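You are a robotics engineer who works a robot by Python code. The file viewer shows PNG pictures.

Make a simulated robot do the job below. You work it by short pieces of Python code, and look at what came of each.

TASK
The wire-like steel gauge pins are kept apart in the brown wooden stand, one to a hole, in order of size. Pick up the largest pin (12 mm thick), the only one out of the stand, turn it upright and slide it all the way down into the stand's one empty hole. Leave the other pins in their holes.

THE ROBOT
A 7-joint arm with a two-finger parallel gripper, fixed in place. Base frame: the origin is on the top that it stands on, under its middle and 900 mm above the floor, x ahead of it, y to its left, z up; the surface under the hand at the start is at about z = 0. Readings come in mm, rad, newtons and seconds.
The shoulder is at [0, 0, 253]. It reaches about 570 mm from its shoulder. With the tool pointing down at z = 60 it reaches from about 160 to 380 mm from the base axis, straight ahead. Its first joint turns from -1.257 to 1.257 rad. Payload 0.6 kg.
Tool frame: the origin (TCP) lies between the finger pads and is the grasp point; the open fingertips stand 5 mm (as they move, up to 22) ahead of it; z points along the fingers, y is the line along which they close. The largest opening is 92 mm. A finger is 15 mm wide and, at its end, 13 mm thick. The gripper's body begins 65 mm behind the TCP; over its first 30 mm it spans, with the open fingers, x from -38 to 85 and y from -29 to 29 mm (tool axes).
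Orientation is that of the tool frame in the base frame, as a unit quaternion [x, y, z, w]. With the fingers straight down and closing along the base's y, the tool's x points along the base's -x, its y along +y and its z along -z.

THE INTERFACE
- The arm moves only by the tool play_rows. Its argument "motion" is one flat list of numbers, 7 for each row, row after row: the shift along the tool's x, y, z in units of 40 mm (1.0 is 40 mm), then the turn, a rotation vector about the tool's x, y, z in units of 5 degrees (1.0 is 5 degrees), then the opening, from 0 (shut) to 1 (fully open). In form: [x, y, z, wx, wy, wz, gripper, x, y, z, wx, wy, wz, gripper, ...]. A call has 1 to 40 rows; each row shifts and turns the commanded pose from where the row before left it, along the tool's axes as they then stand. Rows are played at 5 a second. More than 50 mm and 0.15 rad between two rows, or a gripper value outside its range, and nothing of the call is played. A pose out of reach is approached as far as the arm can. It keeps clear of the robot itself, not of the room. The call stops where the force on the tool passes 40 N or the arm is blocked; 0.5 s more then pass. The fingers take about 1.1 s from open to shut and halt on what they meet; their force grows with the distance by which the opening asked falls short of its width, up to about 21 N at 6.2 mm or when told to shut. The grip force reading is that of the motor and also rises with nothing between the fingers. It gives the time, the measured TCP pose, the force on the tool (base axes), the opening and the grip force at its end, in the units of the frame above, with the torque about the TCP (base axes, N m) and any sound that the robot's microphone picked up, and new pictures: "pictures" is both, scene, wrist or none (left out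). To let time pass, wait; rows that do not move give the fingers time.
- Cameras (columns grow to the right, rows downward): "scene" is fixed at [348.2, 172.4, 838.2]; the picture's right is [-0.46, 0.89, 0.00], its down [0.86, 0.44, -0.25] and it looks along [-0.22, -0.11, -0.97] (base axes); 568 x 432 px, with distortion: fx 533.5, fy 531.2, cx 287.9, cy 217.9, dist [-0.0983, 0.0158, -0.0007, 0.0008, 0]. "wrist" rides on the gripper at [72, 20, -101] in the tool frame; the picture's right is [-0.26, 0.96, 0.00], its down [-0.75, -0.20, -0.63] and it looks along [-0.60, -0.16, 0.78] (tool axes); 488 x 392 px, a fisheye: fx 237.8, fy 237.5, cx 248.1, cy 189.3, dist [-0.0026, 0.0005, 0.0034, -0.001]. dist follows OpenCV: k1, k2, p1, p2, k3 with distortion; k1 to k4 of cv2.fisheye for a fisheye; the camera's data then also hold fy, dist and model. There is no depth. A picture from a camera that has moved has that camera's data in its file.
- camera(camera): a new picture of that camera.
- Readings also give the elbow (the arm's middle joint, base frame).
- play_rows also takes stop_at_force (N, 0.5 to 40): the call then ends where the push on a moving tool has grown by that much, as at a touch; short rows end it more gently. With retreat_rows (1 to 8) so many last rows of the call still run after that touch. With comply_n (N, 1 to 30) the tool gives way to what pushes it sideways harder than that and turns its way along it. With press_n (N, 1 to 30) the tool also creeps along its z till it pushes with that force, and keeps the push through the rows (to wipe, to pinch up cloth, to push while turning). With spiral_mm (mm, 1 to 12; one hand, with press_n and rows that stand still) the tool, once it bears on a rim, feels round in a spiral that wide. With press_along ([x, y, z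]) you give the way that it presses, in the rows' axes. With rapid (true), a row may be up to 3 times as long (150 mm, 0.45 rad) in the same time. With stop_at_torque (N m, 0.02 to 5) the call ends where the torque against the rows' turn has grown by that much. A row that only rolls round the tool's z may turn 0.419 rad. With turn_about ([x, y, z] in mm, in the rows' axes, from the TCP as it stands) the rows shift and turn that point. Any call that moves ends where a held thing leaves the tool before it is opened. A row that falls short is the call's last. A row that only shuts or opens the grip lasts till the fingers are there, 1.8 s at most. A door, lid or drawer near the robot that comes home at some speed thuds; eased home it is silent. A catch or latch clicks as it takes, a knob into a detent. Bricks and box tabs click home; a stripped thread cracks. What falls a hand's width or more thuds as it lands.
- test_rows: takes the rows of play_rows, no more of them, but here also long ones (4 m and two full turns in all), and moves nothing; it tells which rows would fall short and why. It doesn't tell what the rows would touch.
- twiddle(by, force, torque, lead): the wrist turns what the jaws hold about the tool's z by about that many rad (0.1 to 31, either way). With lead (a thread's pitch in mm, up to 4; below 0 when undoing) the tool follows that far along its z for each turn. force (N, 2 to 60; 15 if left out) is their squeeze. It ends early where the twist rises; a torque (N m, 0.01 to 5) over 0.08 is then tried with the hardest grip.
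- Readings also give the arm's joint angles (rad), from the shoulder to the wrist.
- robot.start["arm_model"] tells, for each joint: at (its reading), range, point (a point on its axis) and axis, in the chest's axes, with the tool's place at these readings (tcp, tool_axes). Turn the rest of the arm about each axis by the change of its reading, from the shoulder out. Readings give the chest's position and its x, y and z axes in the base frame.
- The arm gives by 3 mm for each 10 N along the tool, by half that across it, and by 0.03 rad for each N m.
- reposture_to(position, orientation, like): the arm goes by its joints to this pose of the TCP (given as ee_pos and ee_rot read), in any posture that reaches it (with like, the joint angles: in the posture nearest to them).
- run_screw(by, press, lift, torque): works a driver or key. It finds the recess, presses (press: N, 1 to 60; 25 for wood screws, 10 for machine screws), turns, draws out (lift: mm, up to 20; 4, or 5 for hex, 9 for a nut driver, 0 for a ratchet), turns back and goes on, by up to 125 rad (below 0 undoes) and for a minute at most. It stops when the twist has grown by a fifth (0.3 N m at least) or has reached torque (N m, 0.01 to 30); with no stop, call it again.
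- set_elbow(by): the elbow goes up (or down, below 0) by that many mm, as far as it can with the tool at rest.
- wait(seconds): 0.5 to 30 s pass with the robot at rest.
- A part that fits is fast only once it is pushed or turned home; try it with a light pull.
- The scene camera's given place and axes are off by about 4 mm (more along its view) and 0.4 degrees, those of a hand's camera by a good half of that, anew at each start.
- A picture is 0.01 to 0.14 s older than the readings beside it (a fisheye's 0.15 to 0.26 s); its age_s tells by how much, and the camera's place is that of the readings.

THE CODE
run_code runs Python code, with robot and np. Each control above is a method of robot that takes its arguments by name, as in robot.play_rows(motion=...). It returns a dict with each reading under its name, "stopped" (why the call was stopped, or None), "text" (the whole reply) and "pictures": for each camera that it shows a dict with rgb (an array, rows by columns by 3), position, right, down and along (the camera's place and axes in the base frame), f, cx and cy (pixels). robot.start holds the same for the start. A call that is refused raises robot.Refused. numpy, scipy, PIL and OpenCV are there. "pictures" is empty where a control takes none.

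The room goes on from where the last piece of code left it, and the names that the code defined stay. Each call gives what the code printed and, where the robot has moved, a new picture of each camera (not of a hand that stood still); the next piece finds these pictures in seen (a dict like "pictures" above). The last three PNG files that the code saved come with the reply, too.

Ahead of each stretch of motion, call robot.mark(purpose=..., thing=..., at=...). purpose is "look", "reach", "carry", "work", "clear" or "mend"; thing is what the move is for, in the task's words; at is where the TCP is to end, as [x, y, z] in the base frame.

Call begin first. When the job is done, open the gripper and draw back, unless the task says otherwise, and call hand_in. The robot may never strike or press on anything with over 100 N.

Request:
begin()

```text
The code runs in /workdir/runs/start0.
time_s: 0.0
ee_pos: [276.6, 11.6, 261.8]
ee_rot: [0.0, 1.0, 0.0, 0.0]
force: [-0.6, -0.1, 0.5]
moment: [0.0, 0.02, 0.02]
width: 91.8
grip_force: 0.1
joint angles: [-0.054, 0.351, 0.0, 1.222, 0.049, 1.569, 0.005]
elbow: [86.5, 5.6, 425.6]
chest position: [0.5, 0.1, 253.4]
chest axes: [[1.0, 0.0, 0.0], [0.0, 1.0, 0.0], [0.0, 0.0, 1.0]]
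at 0 s; pictures: scene, wrist
```

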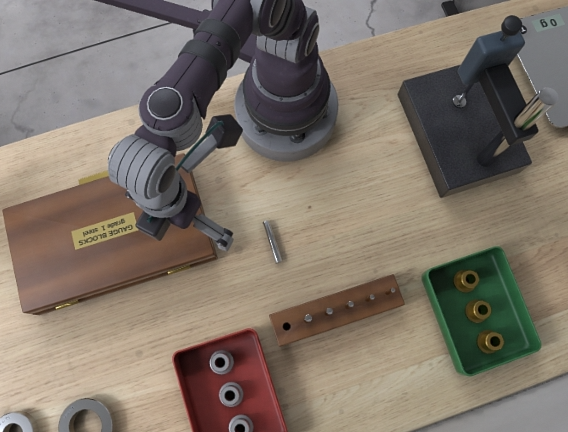

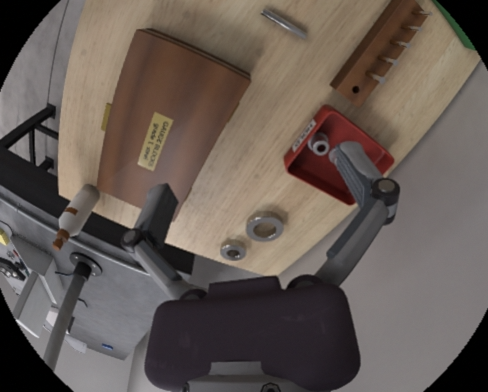

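```python
import cv2, pprint
from PIL import Image
s=robot.start
print(s.keys())
for k,v in s.items():
    if k!='pictures': print(k, v)
for n,p in s['pictures'].items():
    print(n,{k:v for k,v in p.items() if k!='rgb'})
def crop(p,x0,y0,x1,y1,k,name):
    im=p['rgb'][y0:y1,x0:x1]
    im=cv2.resize(im,None,fx=k,fy=k,interpolation=cv2.INTER_CUBIC)
    Image.fromarray(im).save(name)
crop(s['pictures']['scene'],240,200,420,360,6,'a.png')
crop(s['pictures']['wrist'],240,0,440,130,6,'b.png')
crop(s['pictures']['scene'],0,0,568,432,2,'c.png')
```

```text
dict_keys(['stopped', 'text', 'time_s', 'ee_pos', 'ee_rot', 'force', 'moment', 'width', 'grip_force', 'joint angles', 'elbow', 'chest position', 'chest axes', 'pictures', 'arm_model'])
stopped None
text time_s: 0.0
ee_pos: [276.6, 11.6, 261.8]
ee_rot: [0.0, 1.0, 0.0, 0.0]
force: [-0.6, -0.1, 0.5]
moment: [0.0, 0.02, 0.02]
width: 91.8
grip_force: 0.1
joint angles: [-0.054, 0.351, 0.0, 1.222, 0.049, 1.569, 0.005]
elbow: [86.5, 5.6, 425.6]
chest position: [0.5, 0.1, 253.4]
chest axes: [[1.0, 0.0, 0.0], [0.0, 1.0, 0.0], [0.0, 0.0, 1.0]]
time_s 0.0
ee_pos [276.6, 11.6, 261.8]
ee_rot [0.0, 1.0, 0.0, 0.0]
force [-0.6, -0.1, 0.5]
moment [0.0, 0.02, 0.02]
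width 91.8
grip_force 0.1
joint angles [-0.054, 0.351, 0.0, 1.222, 0.049, 1.569, 0.005]
elbow [86.5, 5.6, 425.6]
chest position [0.5, 0.1, 253.4]
chest axes [[1.0, 0.0, 0.0], [0.0, 1.0, 0.0], [0.0, 0.0, 1.0]]
arm_model {'at': [-0.05358, 0.35133, 0.00035, 1.22156, 0.04957, 1.56853, 0.00436], 'range': [[-1.20428, 1.20428], [-1.46608, 2.05949], [-2.56563, 2.56563], [0.03491, 2.56563], [-1.46608, 1.46608], [-2.00713, 2.00713], [-3.00197, 3.00197]], 'point': [[0.0, 0.0, -103.0], [0.0, 0.0, 0.0], [19.6, 1.1, 53.5], [86.5, 4.6, 170.6], [229.2, 12.3, 192.9], [276.3, 12.5, 192.8], [276.4, 12.5, 134.8]], 'axis': [[0.0, 0.0, -1.0], [-0.0536, 0.9986, 0.0], [0.3437, 0.0184, 0.9389], [-0.0539, 0.9985, 0.0001], [-0.0022, 0.0, -1.0], [-0.0043, 1.0, 0.0], [0.0, 0.0, -1.0]], 'slides': [False, False, False, False, False, False, False], 'tcp': [276.4, 12.5, 8.8], 'tool_axes': [[-1.0, 0.0001, 0.0], [0.0001, 1.0, 0.0], [0.0, 0.0, -1.0]]}
scene {'position': array([348.2, 172.4, 838.2]), 'right': array([-0.4557,  0.8901,  0.    ]), 'down': array([ 0.8625,  0.4416, -0.2472]), 'along': array([-0.22  , -0.1126, -0.969 ]), 'f': 533.5, 'cx': 287.9, 'cy': 217.9, 'fy': 531.2, 'dist': array([-0.0983,  0.0158, -0.0007,  0.0008,  0.    ]), 'model': 'radial', 'age_s': 0.025}
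wrist {'position': array([206.1,  33.2, 362.9]), 'right': array([2.623e-01, 9.650e-01, 8.000e-04]), 'down': array([ 0.7531, -0.2052,  0.6251]), 'along': array([ 0.6034, -0.1633, -0.7806]), 'f': 237.8, 'cx': 248.1, 'cy': 189.3, 'fy': 237.5, 'dist': array([-0.0026,  0.0005,  0.0034, -0.001 ]), 'model': 'fisheye', 'age_s': 0.227}
at 0 s; pictures: a.png, b.png, c.png
```

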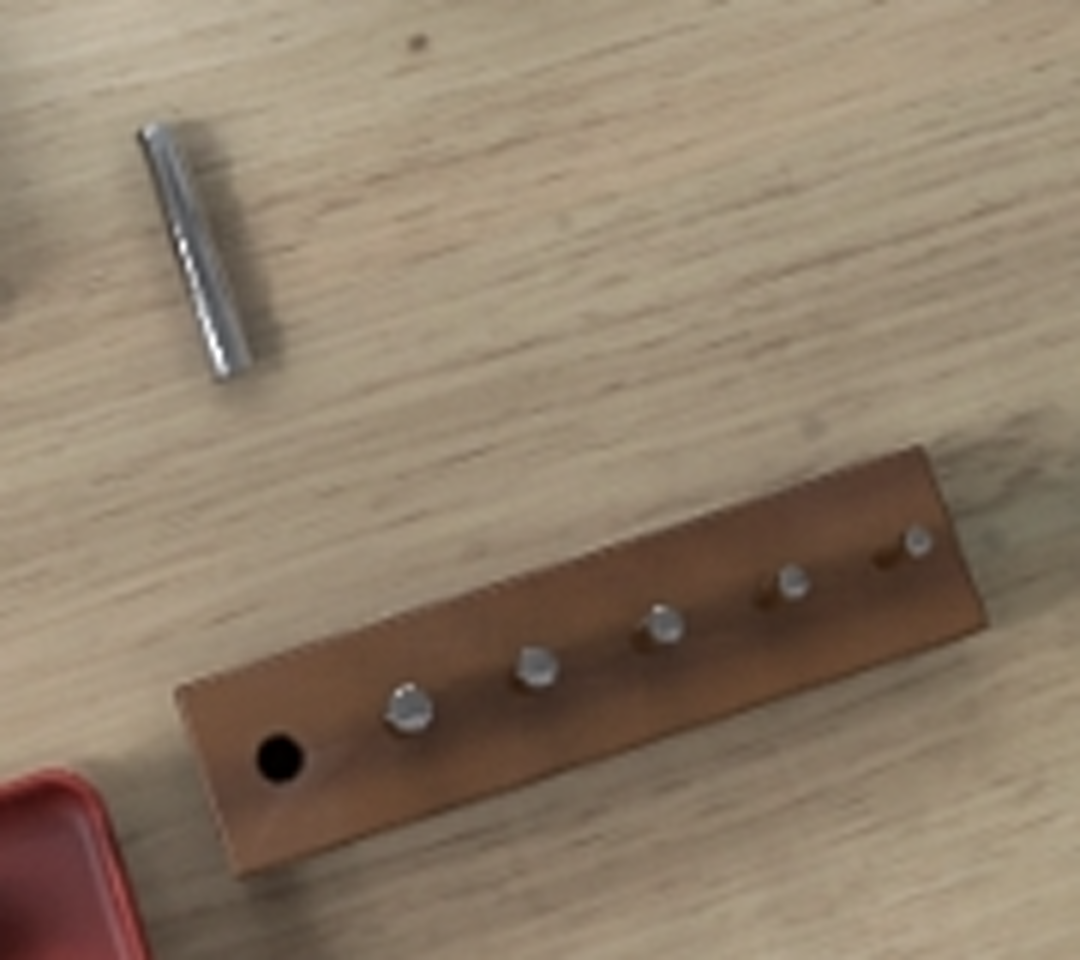

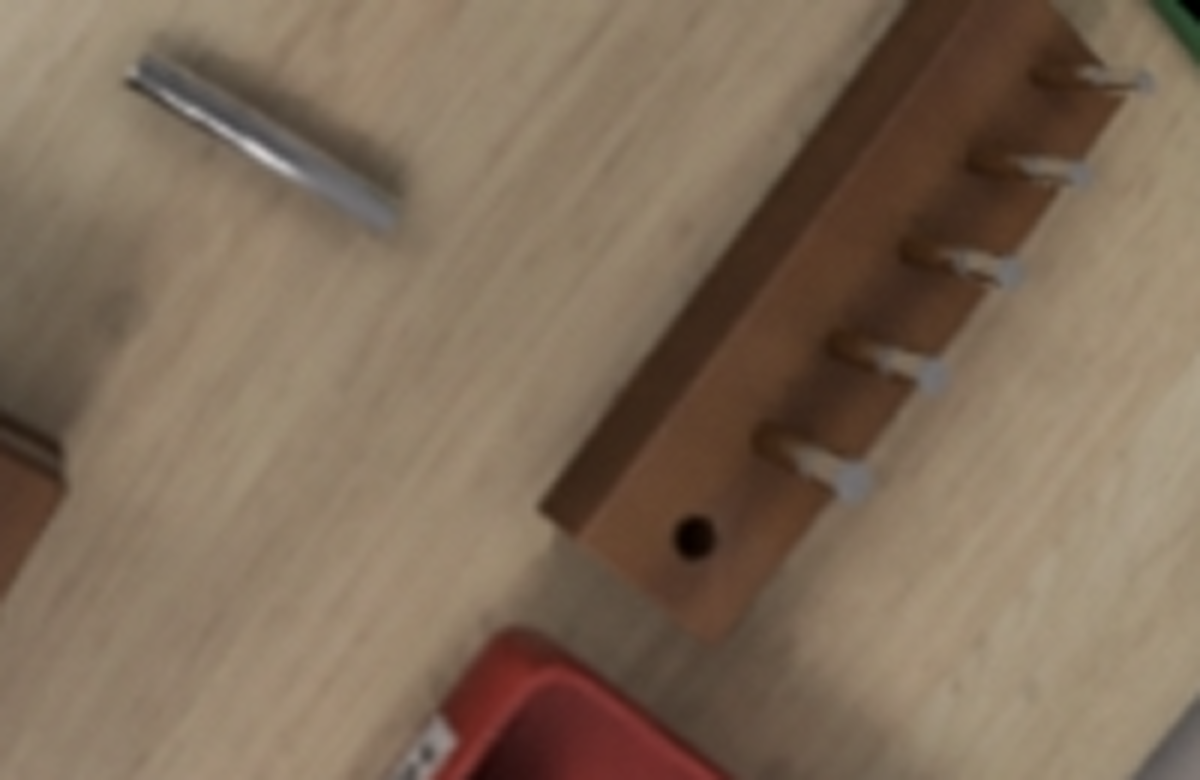

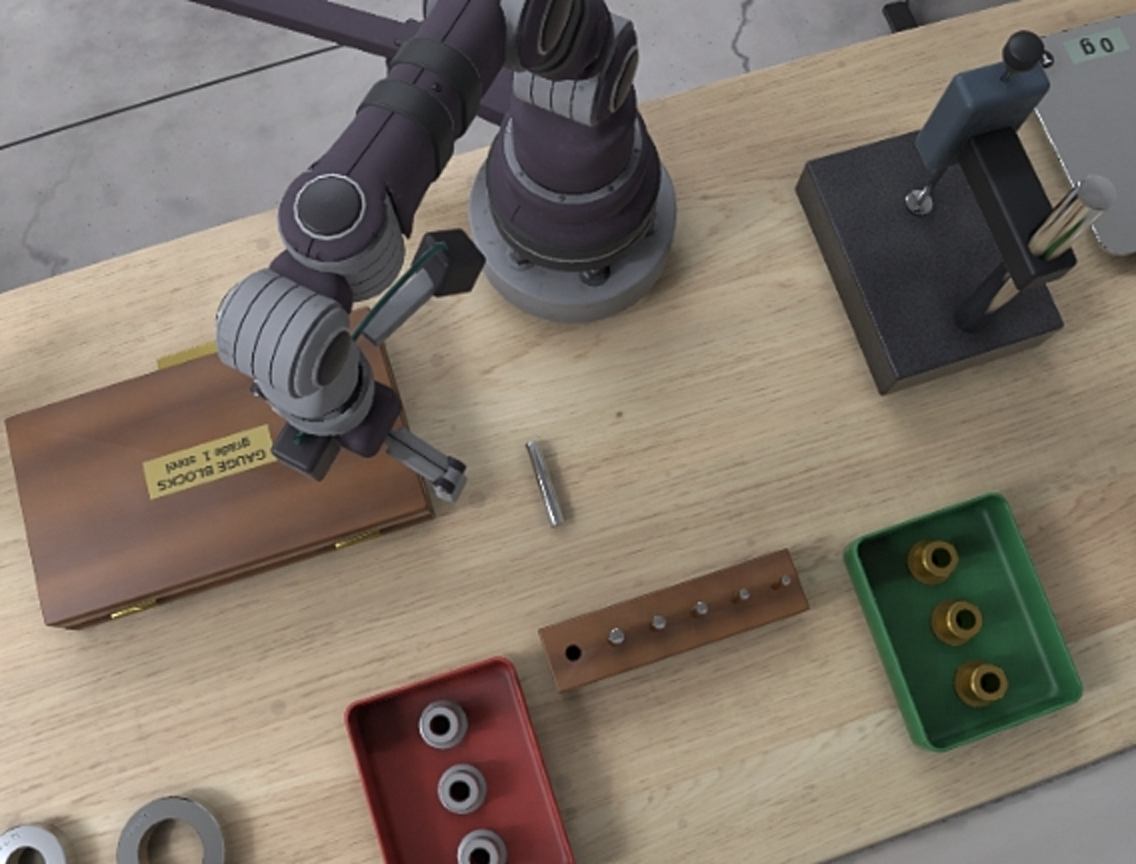

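```python
from scipy.spatial.transform import Rotation as Rot
np.set_printoptions(precision=3,suppress=True)
def Kof(p): return np.array([[p['f'],0,p['cx']],[0,p['fy'],p['cy']],[0,0,1.]])
def Rof(p):
    M=np.array([p['right'],p['down'],p['along']]).T
    u,_,vt=np.linalg.svd(M); return u@vt
def ray(p,uv):
    pt=np.array([[uv]],float)
    if p['model']=='fisheye': n=cv2.fisheye.undistortPoints(pt,Kof(p),np.array(p['dist'],float))[0,0]
    else: n=cv2.undistortPoints(pt,Kof(p),np.array(p['dist'],float))[0,0]
    d=Rof(p)@np.array([n[0],n[1],1]); return np.array(p['position'],float),d/np.linalg.norm(d)
def onz(p,uv,z):
    o,d=ray(p,uv); return o+d*(z-o[2])/d[2]
def proj(p,X):
    X=np.atleast_2d(X).astype(float); c=(X-p['position'])@Rof(p)
    if p['model']=='fisheye':
        r=np.hypot(c[:,0],c[:,1]); th=np.arctan2(r,c[:,2]); k=p['dist']
        td=th*(1+k[0]*th**2+k[1]*th**4+k[2]*th**6+k[3]*th**8)
        return np.c_[p['cx']+p['f']*td*c[:,0]/r,p['cy']+p['fy']*td*c[:,1]/r]
    return cv2.projectPoints(c,np.zeros(3),np.zeros(3),Kof(p),np.array(p['dist'],float))[0][:,0]
def tri(rs):
    A=np.zeros((3,3));b=np.zeros(3)
    for o,d in rs:
        M=np.eye(3)-np.outer(d,d);A+=M;b+=M@o
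    X=np.linalg.solve(A,b)
    return X,[round(float(np.linalg.norm(np.cross(X-o,d))),2) for o,d in rs]
def uc(x,y,x0,y0,k): return (x0+(x+.5)/k-.5,y0+(y+.5)/k-.5)
S0=s['pictures']['scene'];W0=s['pictures']['wrist']
pts={'pinA':((152,128),(135,68)),'pinB':((234,373),(396,218)),'hole':((280,758),(694,538)),'p11':((409,707),(853,483)),'p10':((537,666),(932,376)),'p9':((664,622),(1009,271)),'p8':((793,581),(1078,174)),'p7':((918,540),(1144,82)),'c1':((176,691),(577,537)),'c2':((239,876),(717,645))}
for n,(a,b) in pts.items():
    a=uc(*a,240,200,6);b=uc(*b,240,0,6)
    print(n,*tri([ray(S0,a),ray(W0,b)]))
    if n.startswith('pin'): print('   ',onz(S0,a,6),onz(W0,b,6))
print(onz(W0,uc(540,508,240,0,6),0))
for n,uv,z in [('box corner',(216,257),40),('box c2',(183,154),40),('red',(254,329),35),('red2',(174,355),35),('red3',(285,431),35),('green',(423,275),35),('granite',(441,195),0),('base',(287,160),0)]:
    print(n,onz(S0,uv,z))
```

```text
pinA [189.495  54.246  59.119] [2.04, 2.04]
    [180.558  45.069   6.   ] [184.551  59.209   6.   ]
pinB [232.894 100.559  44.945] [2.95, 2.95]
    [229.783  95.268   6.   ] [233.494 110.761   6.   ]
hole [313.775 154.808  56.808] [2.59, 2.59]
p11 [291.991 176.262  97.792] [2.05, 2.05]
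p10 [270.519 197.83   97.173] [1.57, 1.57]
p9 [248.539 219.147  97.738] [1.17, 1.17]
p8 [227.047 241.456  96.042] [0.24, 0.24]
p7 [205.577 263.371  95.531] [0.24, 0.24]
c1 [310.317 125.783  55.125] [3.52, 3.52]
c2 [342.866 159.337  54.406] [3.16, 3.16]
[316.265 136.006   0.   ]
box corner [271.585  10.432  40.   ]
box c2 [ 149.148 -118.308   40.   ]
red [340.691 112.087  35.   ]
red2 [428.881  25.021  35.   ]
red3 [449.167 219.332  35.   ]
green [152.352 303.235  35.   ]
granite [  7.749 282.261   0.   ]
base [69.387 27.973  0.   ]
at 0 s; pictures: none, as the robot has not moved
```

```python
def avg(cam,n=8):
    ps=[robot.camera(camera=cam)['pictures'][cam] for _ in range(n)]
    p=dict(ps[-1]); p['f32']=np.mean([q['rgb'].astype(np.float32) for q in ps],0); p['rgb']=p['f32'].round().astype(np.uint8)
    p['allpos']=np.array([q['position'] for q in ps])
    return p
S0=avg('scene');W0=avg('wrist')
print(W0['allpos'],W0['along'])
r=robot.camera(camera='scene');print(r['text'])
def show(p,x0,y0,x1,y1,k,name,pts=None,lines=None,gam=1.0):
    im=(p['f32'] if 'f32' in p else p['rgb'].astype(np.float32))[y0:y1,x0:x1]
    im=cv2.resize(im,None,fx=k,fy=k,interpolation=cv2.INTER_CUBIC)
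    im=np.ascontiguousarray((255*(np.clip(im,0,255)/255)**gam).astype(np.uint8))
    f=lambda uv:((np.array(uv)-[x0,y0]+.5)*k-.5)
    if pts is not None:
        for uv in proj(p,pts): cv2.drawMarker(im,tuple(int(round(v)) for v in f(uv)),(0,255,0),cv2.MARKER_CROSS,9,1)
    for L in (lines or []):
        cv2.polylines(im,[np.round(f(proj(p,L))*16).astype(np.int32)],False,(0,255,255),1,cv2.LINE_AA,4)
    Image.fromarray(im).save(name)
def circ(c,r,n=60):
    t=np.linspace(0,2*np.pi,n);return np.array(c)+np.c_[r*np.cos(t),r*np.sin(t),0*t]
P0=np.array(s['ee_pos']);R0=Rot.from_quat(s['ee_rot']).as_matrix()
def tips(P,R,w,zt):
    out=[]
    for sg in(1,-1):
        out.append(P+np.array([[7.5,sg*w/2,zt-30],[7.5,sg*w/2,zt],[-7.5,sg*w/2,zt],[-7.5,sg*w/2,zt-30]])@R.T)
        out.append(P+np.array([[7.5,sg*w/2,zt],[7.5,sg*(w/2+13),zt],[-7.5,sg*(w/2+13),zt],[-7.5,sg*w/2,zt]])@R.T)
    return out
show(S0,110,50,350,270,5,'a.png',[[0,0,0]],[circ([0,0,0],85),circ([0,0,22],85)]+tips(P0,R0,92,5))
show(W0,110,120,420,320,4,'b.png',[P0],tips(P0,R0,92,5),0.7)
```

```text
[[206.1  33.2 362.9]
 [206.1  33.2 362.9]
 [206.1  33.2 362.9]
 [206.1  33.2 362.9]
 [206.1  33.2 362.9]
 [206.1  33.2 362.9]
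 [206.1  33.2 362.9]
 [206.1  33.2 362.9]] [ 0.603 -0.163 -0.781]
taken
at 0 s; pictures: a.png, b.png
```

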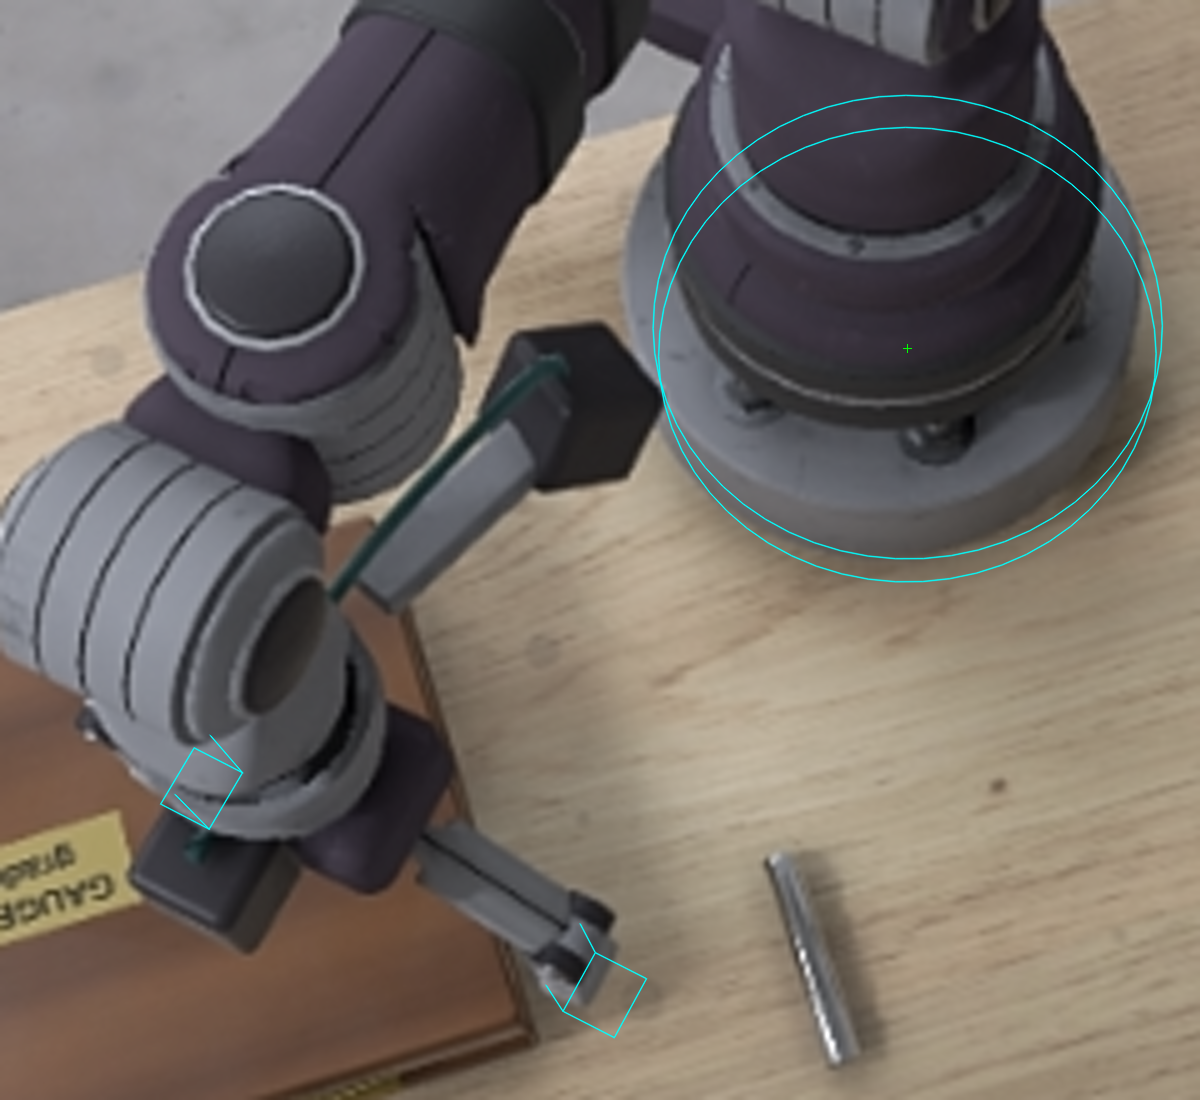

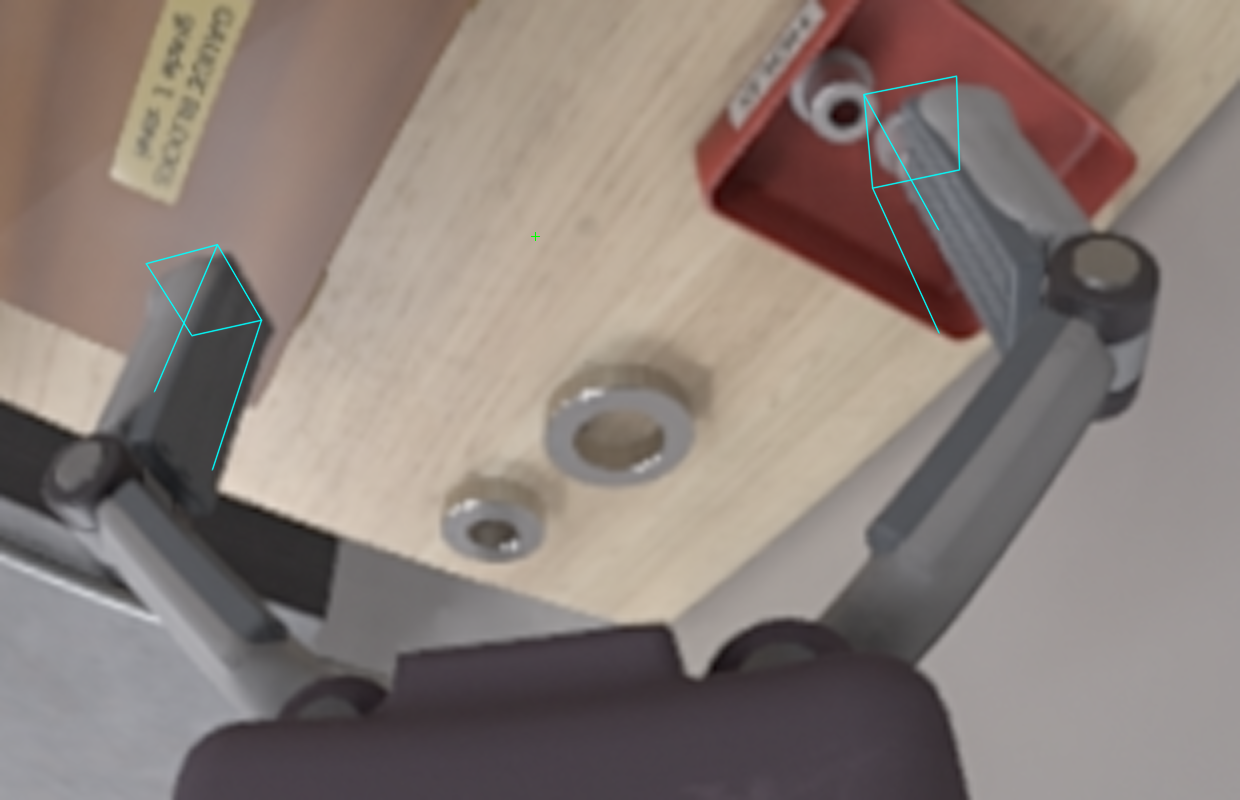

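```python
from scipy.spatial.transform import Slerp
def toolR(az,elev):
    # az: azimuth deg; elev: angle of tool z below the outward horizontal (90 = straight down)
    a=np.radians(az);e=np.radians(elev)
    u=np.array([np.cos(a),np.sin(a),0]);y=np.array([-np.sin(a),np.cos(a),0])
    z=u*np.cos(e)-np.array([0,0,1])*np.sin(e)
    return np.c_[np.cross(y,z),y,z]
def rows_from(poses,gs):
    out=[]
    for (Pa,Ra),(Pb,Rb),g in zip(poses[:-1],poses[1:],gs):
        out+=list(Ra.T@(Pb-Pa)/40)+list(np.degrees(Rot.from_matrix(Ra.T@Rb).as_rotvec())/5)+[float(g)]
    return [float(v) for v in out]
def slerp(Ra,Rb,t): return Ra@Rot.from_rotvec(Rot.from_matrix(Ra.T@Rb).as_rotvec()*t).as_matrix()
# rough scene correction
from scipy.optimize import least_squares
def adj(p,d):
    q=dict(p);R=Rof(p);R2=R@Rot.from_rotvec(np.radians(d[3:])).as_matrix()
    q['position']=p['position']+R@d[:3];q['right'],q['down'],q['along']=R2.T;return q
names=list(pts)
def res(v):
    Sx=adj(S0,v[:6]);Wx=adj(W0,v[6:12]);X=v[12:].reshape(-1,3);r=list(v[:6]/[4,4,7,.4,.4,.4])+list(v[6:12]/[2,2,2,.25,.25,.25])
    for n,x in zip(names,X):
        r+=list((proj(Sx,x)[0]-uc(*pts[n][0],240,200,6))/.4)+list((proj(Wx,x)[0]-uc(*pts[n][1],240,0,6))/.4)
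        if n.startswith('pin'): r.append((x[2]-6)/1)
        if n=='c1': r+=list((proj(Wx,[x[0],x[1],0])[0]-uc(540,508,240,0,6))/.4)
    return r
v0=np.r_[np.zeros(12),np.concatenate([onz(S0,uc(*pts[n][0],240,200,6),30) for n in names])]
o=least_squares(res,v0);print(o.cost,o.x[:12])
for n,x in zip(names,o.x[12:].reshape(-1,3)):print(n,x)
Sx=adj(S0,o.x[:6])
for z in(340,360,380):
    print(z,[ (onz(Sx,uc(*q,110,50,5),z)-P0)@R0 for q in[(135,875),(240,930),(280,850)]])
A=np.array([184.5,59,6]);B=np.array([233.5,110.5,6]);u=(B-A)/np.linalg.norm(B-A);az=np.degrees(np.arctan2(u[1],u[0]));print(az)
for a in(25,30,35):
    Rg=toolR(az,90+a);C=B-18*u;ct=np.array([-2.7,0,19.2]);Pg=C-Rg@ct
    for az2 in(az,55):
        Ri=toolR(az2,a);Pi=np.array([320,166,54])-Ri@ct
        poses=[(P0,R0),(Pg-Rg[:,2]*50,Rg),(Pg,Rg),(Pg+[0,0,60],Rg),(Pi+[0,0,45],Ri),(Pi,Ri),(Pi-Ri[:,2]*40+[0,0,40],Ri)]
        print(a,az2,Pg,Pi,robot.test_rows(motion=rows_from(poses,[.4]*6))['text'])
```

```text
3.814340372261506 [ 2.723  2.883 -3.37  -0.381  0.478  0.088 -1.02  -0.547  0.51  -0.005
 -0.067 -0.126]
pinA [183.953  57.577   5.887]
pinB [233.052 108.364   6.199]
hole [318.745 164.375  33.075]
p11 [295.895 186.898  76.86 ]
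p10 [273.33  209.777  75.768]
p9 [250.168 232.282  76.28 ]
p8 [227.535 255.688  74.783]
p7 [204.96  278.546  74.676]
c1 [315.251 133.982  30.081]
c2 [348.921 168.662  32.621]
340 [array([-33.797, -15.6  , -78.2  ]), array([-33.88 ,   8.259, -78.2  ]), array([-16.521,   7.206, -78.2  ])]
360 [array([-35.386,  -8.392, -98.2  ]), array([-35.466,  14.514, -98.2  ]), array([-18.8  ,  13.503, -98.2  ])]
380 [array([ -36.975,   -1.184, -118.2  ]), array([ -37.052,   20.769, -118.2  ]), array([ -21.079,   19.801, -118.2  ])]
46.42497427251543
25 46.42497427251543 [224.999 101.565  24.542] [307.219 152.567  59.667] every row is in reach
25 55 [224.999 101.565  24.542] [309.365 150.811  59.667] every row is in reach
30 46.42497427251543 [226.098 102.72   23.978] [307.608 152.976  61.262] every row is in reach
30 55 [226.098 102.72   23.978] [309.688 151.274  61.262] every row is in reach
35 46.42497427251543 [227.159 103.836  23.276] [308.091 153.484  62.801] every row is in reach
35 55 [227.159 103.836  23.276] [310.091 151.848  62.801] every row is in reach
at 0 s; pictures: scene, wrist
```

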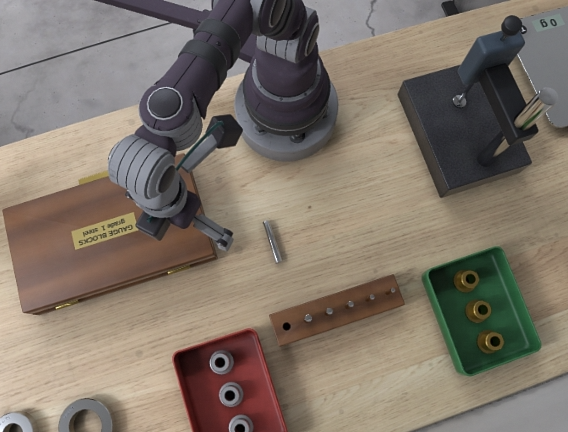

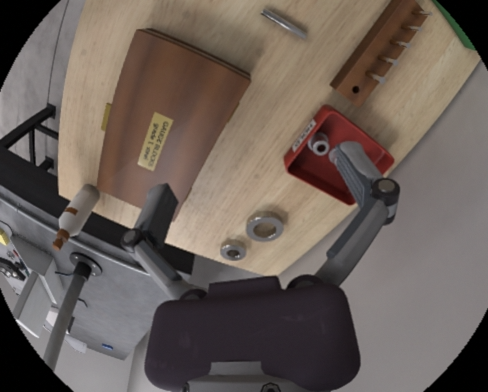

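```python
def bez(cp,t):
    cp=[np.array(c,float) for c in cp]
    while len(cp)>1: cp=[(1-t)*a+t*b for a,b in zip(cp[:-1],cp[1:])]
    return cp[0]
ease=lambda t:.5-.5*np.cos(np.pi*np.clip(t,0,1))
def pose(r): return np.array(r['ee_pos'],float),Rot.from_quat(r['ee_rot']).as_matrix()
A=np.array([184.0,57.8,6]);B=np.array([233.0,108.8,6]);u=(B-A)/np.linalg.norm(B-A);az=np.degrees(np.arctan2(u[1],u[0]))
a=30;Rg=toolR(az,90+a);C=B-18*u;Pg=C-Rg@ct
Ppre=Pg-Rg[:,2]*40
N=13;ts=ease(np.arange(N+1)/N)
poses=[(bez([P0,Ppre-Rg[:,2]*50+[0,0,25],Ppre],t),slerp(R0,Rg,t)) for t in ts]
gs=[1+(32/92-1)*t for t in ts[1:]]
m=rows_from(poses,gs);t=robot.test_rows(motion=m)['text'];print(t)
assert 'every row' in t
robot.mark(purpose='reach',thing='largest gauge pin (12 mm)',at=[float(v) for v in Pg])
r1=robot.play_rows(motion=m);print(r1['text']);cmd=poses[-1]
P1,R1=pose(r1);print(P1-cmd[0],np.degrees(Rot.from_matrix(cmd[1].T@R1).as_rotvec()))
S1=avg('scene');W1=avg('wrist')
print((W1['position']-P1)@R1,(W0['position']-P0)@R0)
show(W1,150,60,340,260,6,'a.png',[P1,A,B],tips(P1,R1,r1['width'],21),0.8)
show(S1,170,150,420,380,4,'b.png')
```

```text
every row is in reach
time_s: 3.0
ee_pos: [240.0, 116.1, 58.9]
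ee_rot: [-0.378, 0.888, -0.104, -0.239]
force: [0.4, 0.1, 0.6]
moment: [0.0, 0.02, 0.02]
width: 33.3
grip_force: 0.0
joint angles: [-0.613, 1.18, -0.168, 0.986, -0.075, 1.487, -0.222]
elbow: [154.0, 105.7, 306.1]
joints allow a turn about the tool's z of: [4.363, -3.84]
chest position: [0.5, 0.1, 253.4]
chest axes: [[1.0, 0.0, 0.0], [0.0, 1.0, 0.0], [0.0, 0.0, 1.0]]
[0.583 0.621 0.281] [0.216 0.226 0.087]
[  71.529   20.231 -101.701] [  70.5   21.6 -101.1]
at 3 s; pictures: scene, wrist, a.png, b.png
```

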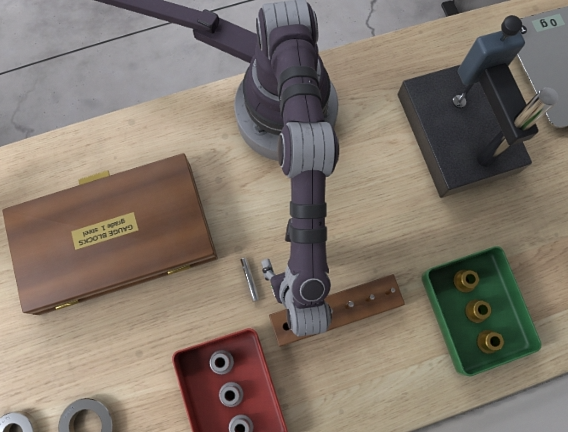

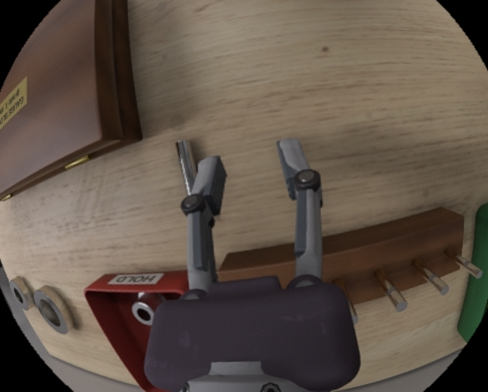

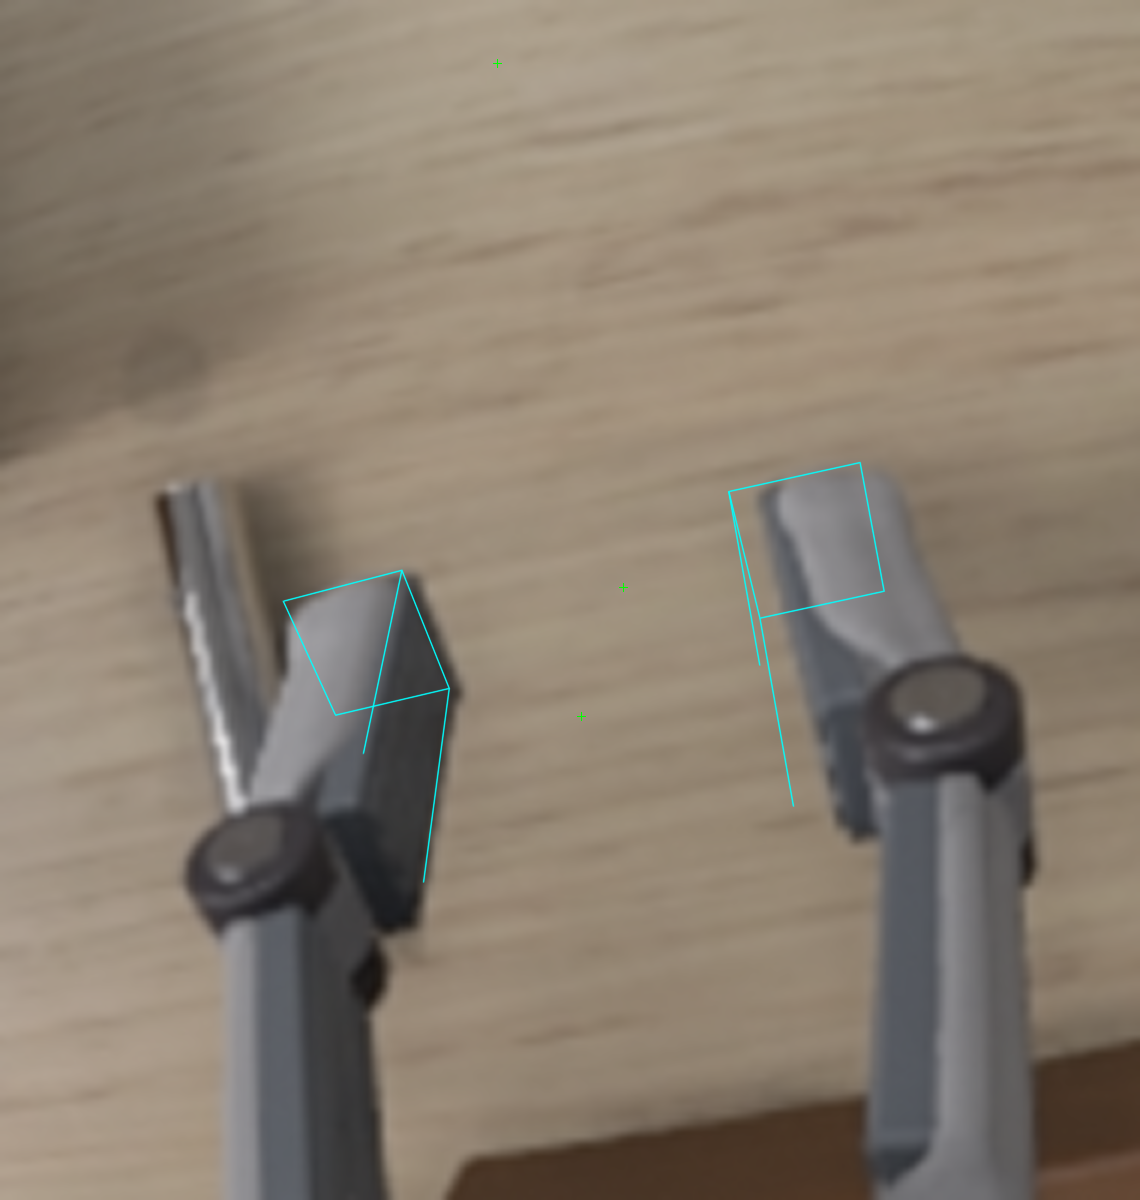

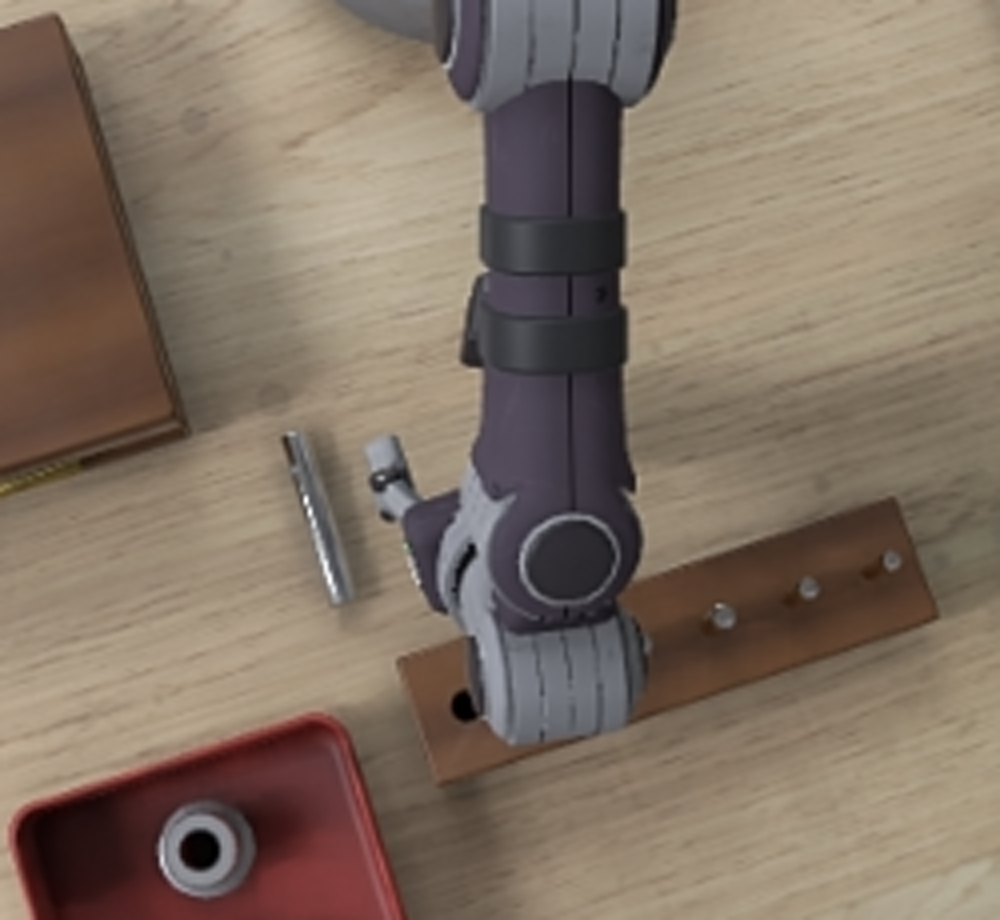

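```python
S1b=avg('scene');W1b=avg('wrist')
print(np.abs(S1b['f32']-S1['f32']).max(),np.abs(W1b['f32']-W1['f32']).max())
show(S1b,220,245,300,340,11,'a.png')
show(W1b,0,0,488,392,3,'b.png',gam=.75)
d=np.abs(S1b['f32']-S0['f32']).max(2);Image.fromarray(cv2.resize(np.clip(d*4,0,255).astype(np.uint8),None,fx=2,fy=2)).save('c.png')
Sx=adj(S0,o.x[:6])
for q in[(291,433),(344,602)]:print(onz(Sx,uc(*q,170,150,4),6))
print(onz(W1,uc(197,487,150,60,6),6))
```

```text
2.25 6.125
[253.832  53.944   6.   ]
[303.564 103.706   6.   ]
[252.207  53.654   6.   ]
at 3 s; pictures: a.png, b.png, c.png
```

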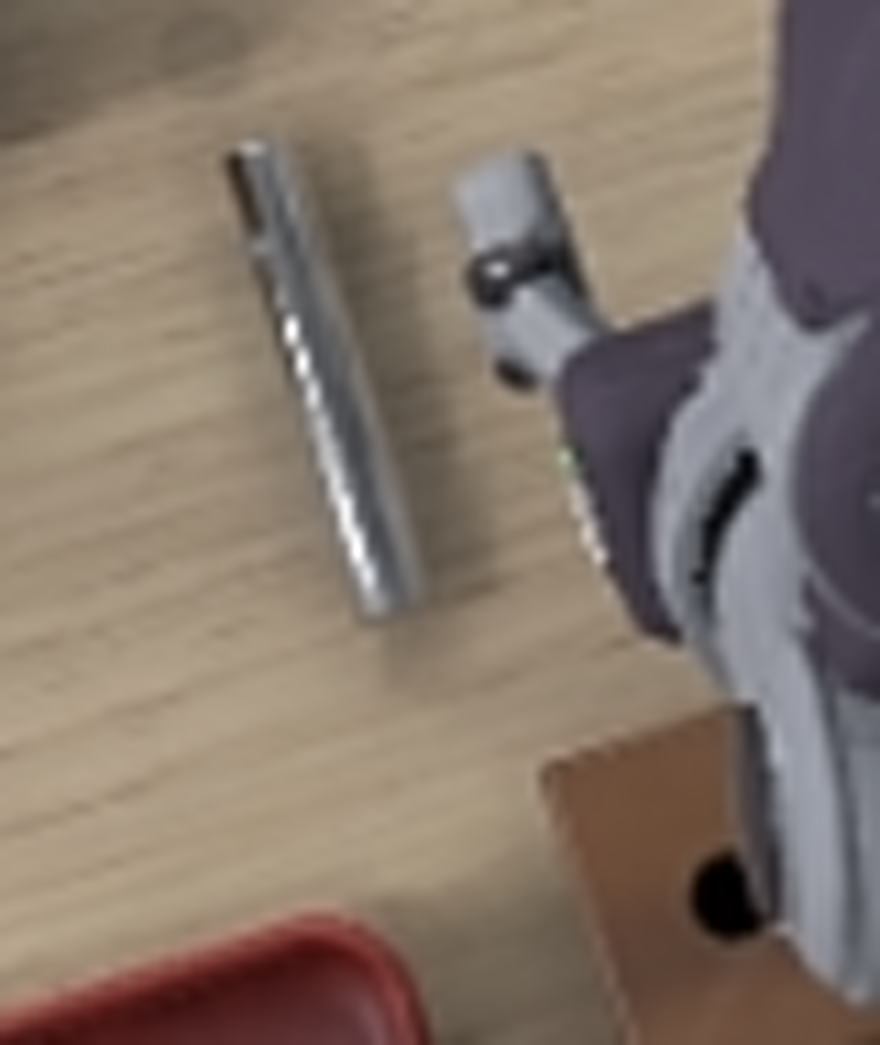

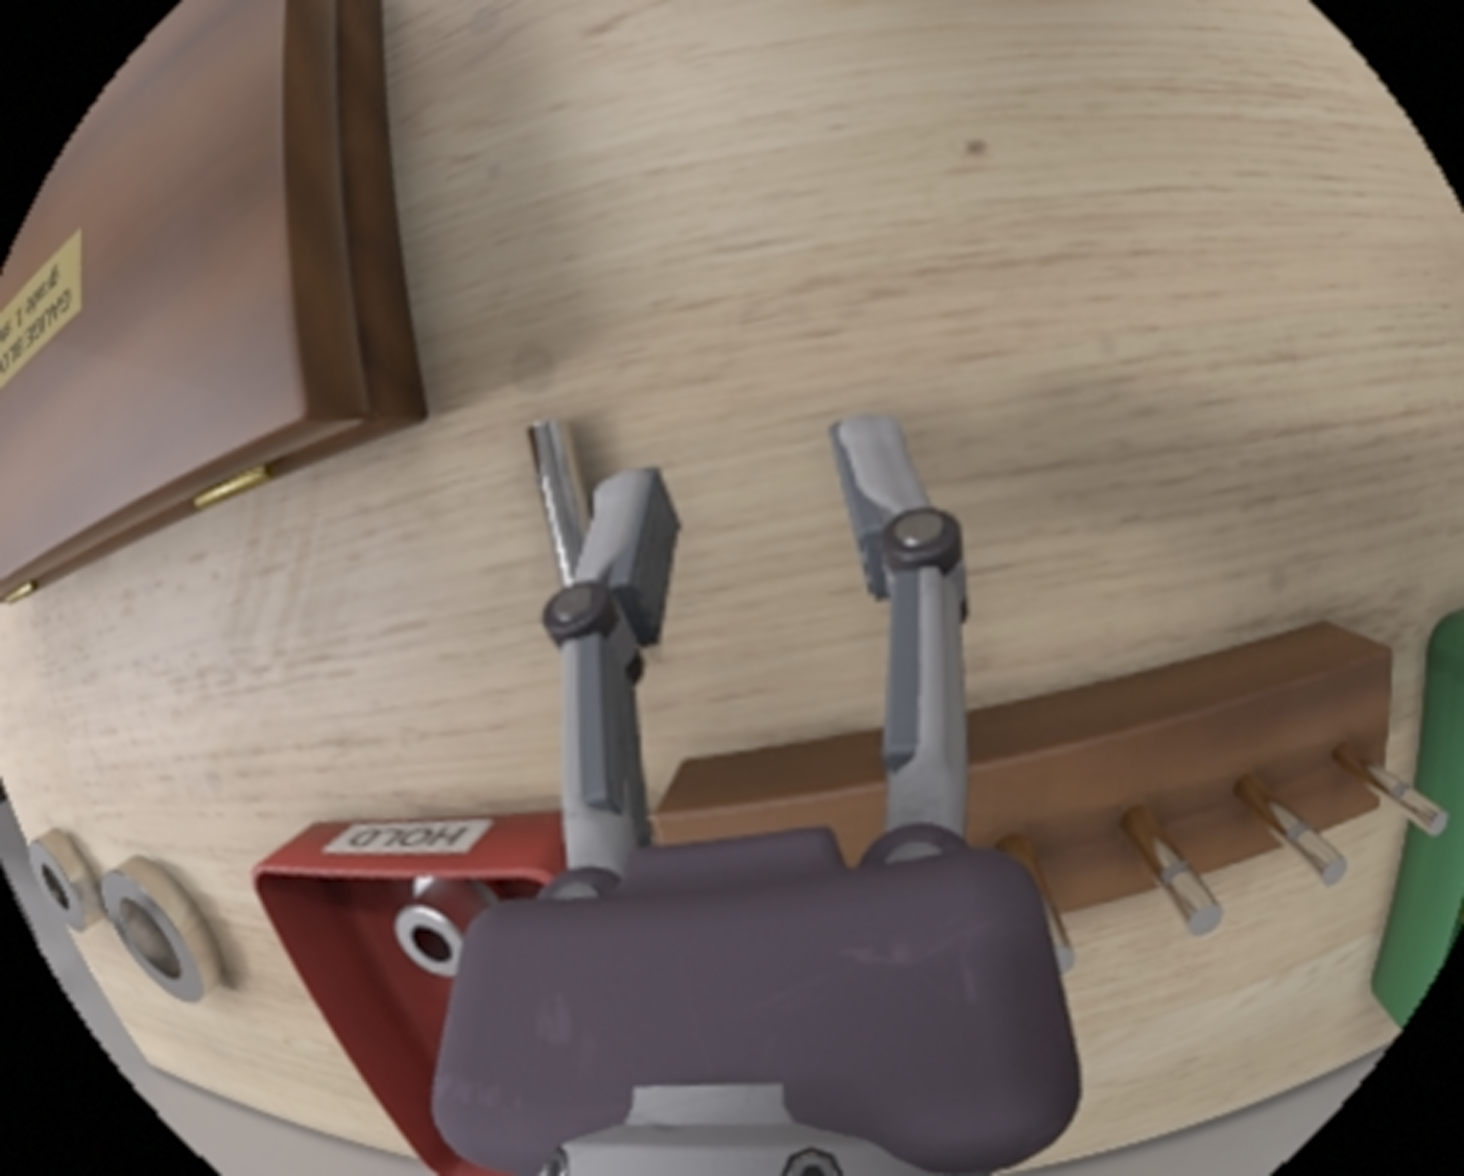

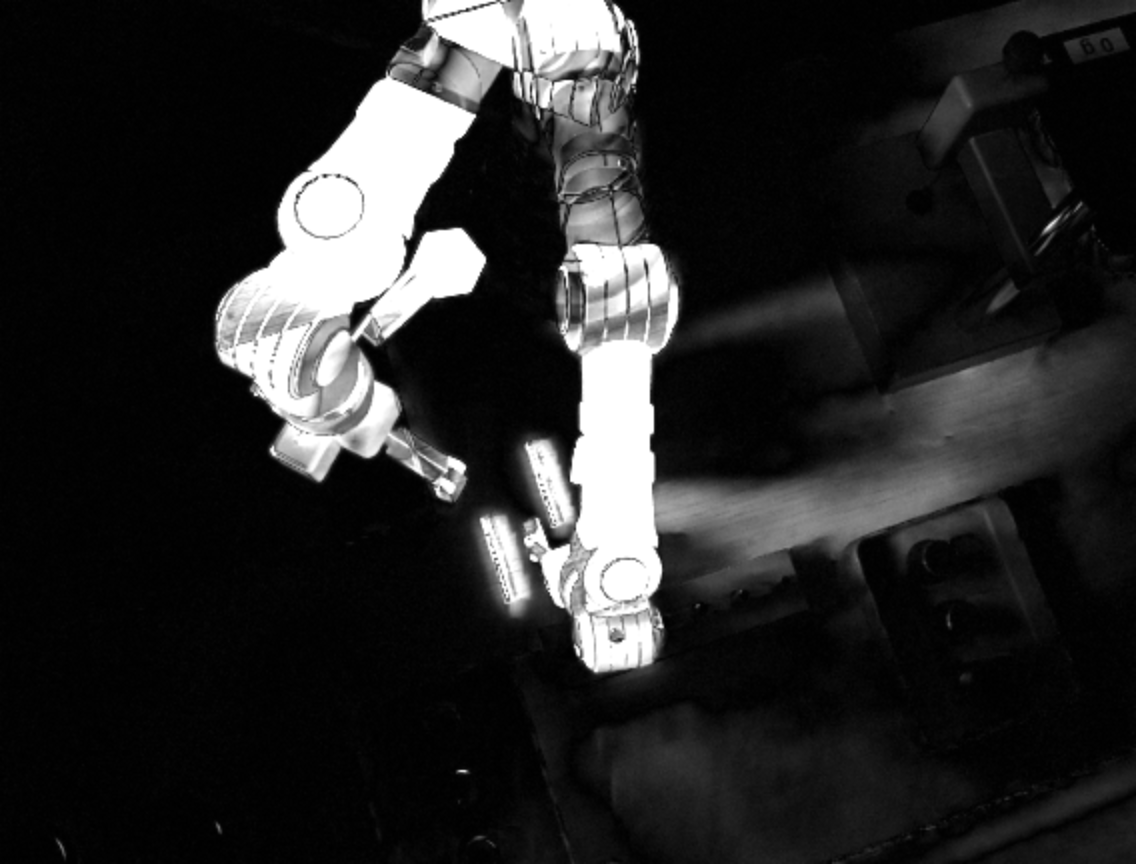

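```python
A=np.array([253.,53.8,6]);B=np.array([302.7,103.5,6]);u=(B-A)/np.linalg.norm(B-A);az=np.degrees(np.arctan2(u[1],u[0]));print(az)
for a in(15,18,20,22,25,28,30):
  for d in(14,20):
    Rg=toolR(az,90+a);C=B-d*u;Pg=C-Rg@ct
    poses=[(P1,R1),(Pg+[0,0,25],Rg),(Pg,Rg)]
    print(a,d,Pg,robot.test_rows(motion=rows_from(poses,[.4]*2))['text'])
def ortho(p,x0=100,x1=420,y0=-60,y1=320,z=0,st=.5):
    xs=np.arange(x0,x1,st);ys=np.arange(y0,y1,st)
    X,Y=np.meshgrid(xs,ys,indexing='ij')
    uv=proj(p,np.c_[X.ravel(),Y.ravel(),np.full(X.size,z)]).reshape(*X.shape,2).astype(np.float32)
    return cv2.remap(p['f32'],uv[...,0],uv[...,1],cv2.INTER_CUBIC)
ims=[ortho(q,st=.7) for q in(Sx,adj(W0,o.x[6:12]),adj(W1,o.x[6:12]))]
Image.fromarray(np.clip(np.hstack(ims),0,255).astype(np.uint8)).save('a.png')
```

```text
45.000000000000014
15 14 [294.47   95.27   25.245] every row is in reach
15 20 [290.228  91.028  25.245] every row is in reach
18 14 [295.18   95.98   25.095] every row is in reach
18 20 [290.937  91.737  25.095] every row is in reach
20 14 [295.65   96.45   24.966] every row is in reach
20 20 [291.407  92.207  24.966] every row is in reach
22 14 [296.116  96.916  24.813] every row is in reach
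22 20 [291.874  92.674  24.813] every row is in reach
25 14 [296.808  97.608  24.542] would fall short: row 2 (row 2: the arm is stretched; short by 18.0 mm and 0.0 rad; no clear posture reaches the last pose from here; it does with the tool turned by [0.192, -0.192, 0.0] rad about the base axes)
25 20 [292.565  93.365  24.542] every row is in reach
28 14 [297.489  98.289  24.22 ] would fall short: row 1, 2 (row 1: the arm is stretched; short by 17.0 mm and 0.017 rad; no clear posture reaches the last pose from here; it does with the tool turned by [0.192, -0.192, 0.0] rad about the base axes)
28 20 [293.246  94.046  24.22 ] would fall short: row 1, 2 (row 1: the arm is stretched; short by 9.0 mm and 0.0 rad; no clear posture reaches the last pose from here; it does with the tool turned by [0.192, -0.192, 0.0] rad about the base axes)
30 14 [297.935  98.735  23.978] would fall short: row 1, 2 (row 1: the arm would meet the robot's body; short by 23.0 mm and 0.0 rad; no clear posture reaches the last pose from here; it does with the tool turned by [0.367, -0.367, 0.0] rad about the base axes)
30 20 [293.693  94.493  23.978] would fall short: row 1, 2 (row 1: the arm is stretched; short by 16.0 mm and 0.0 rad; no clear posture reaches the last pose from here; it does with the tool turned by [0.192, -0.192, 0.0] rad about the base axes)
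at 3 s; pictures: scene, wrist, a.png
```

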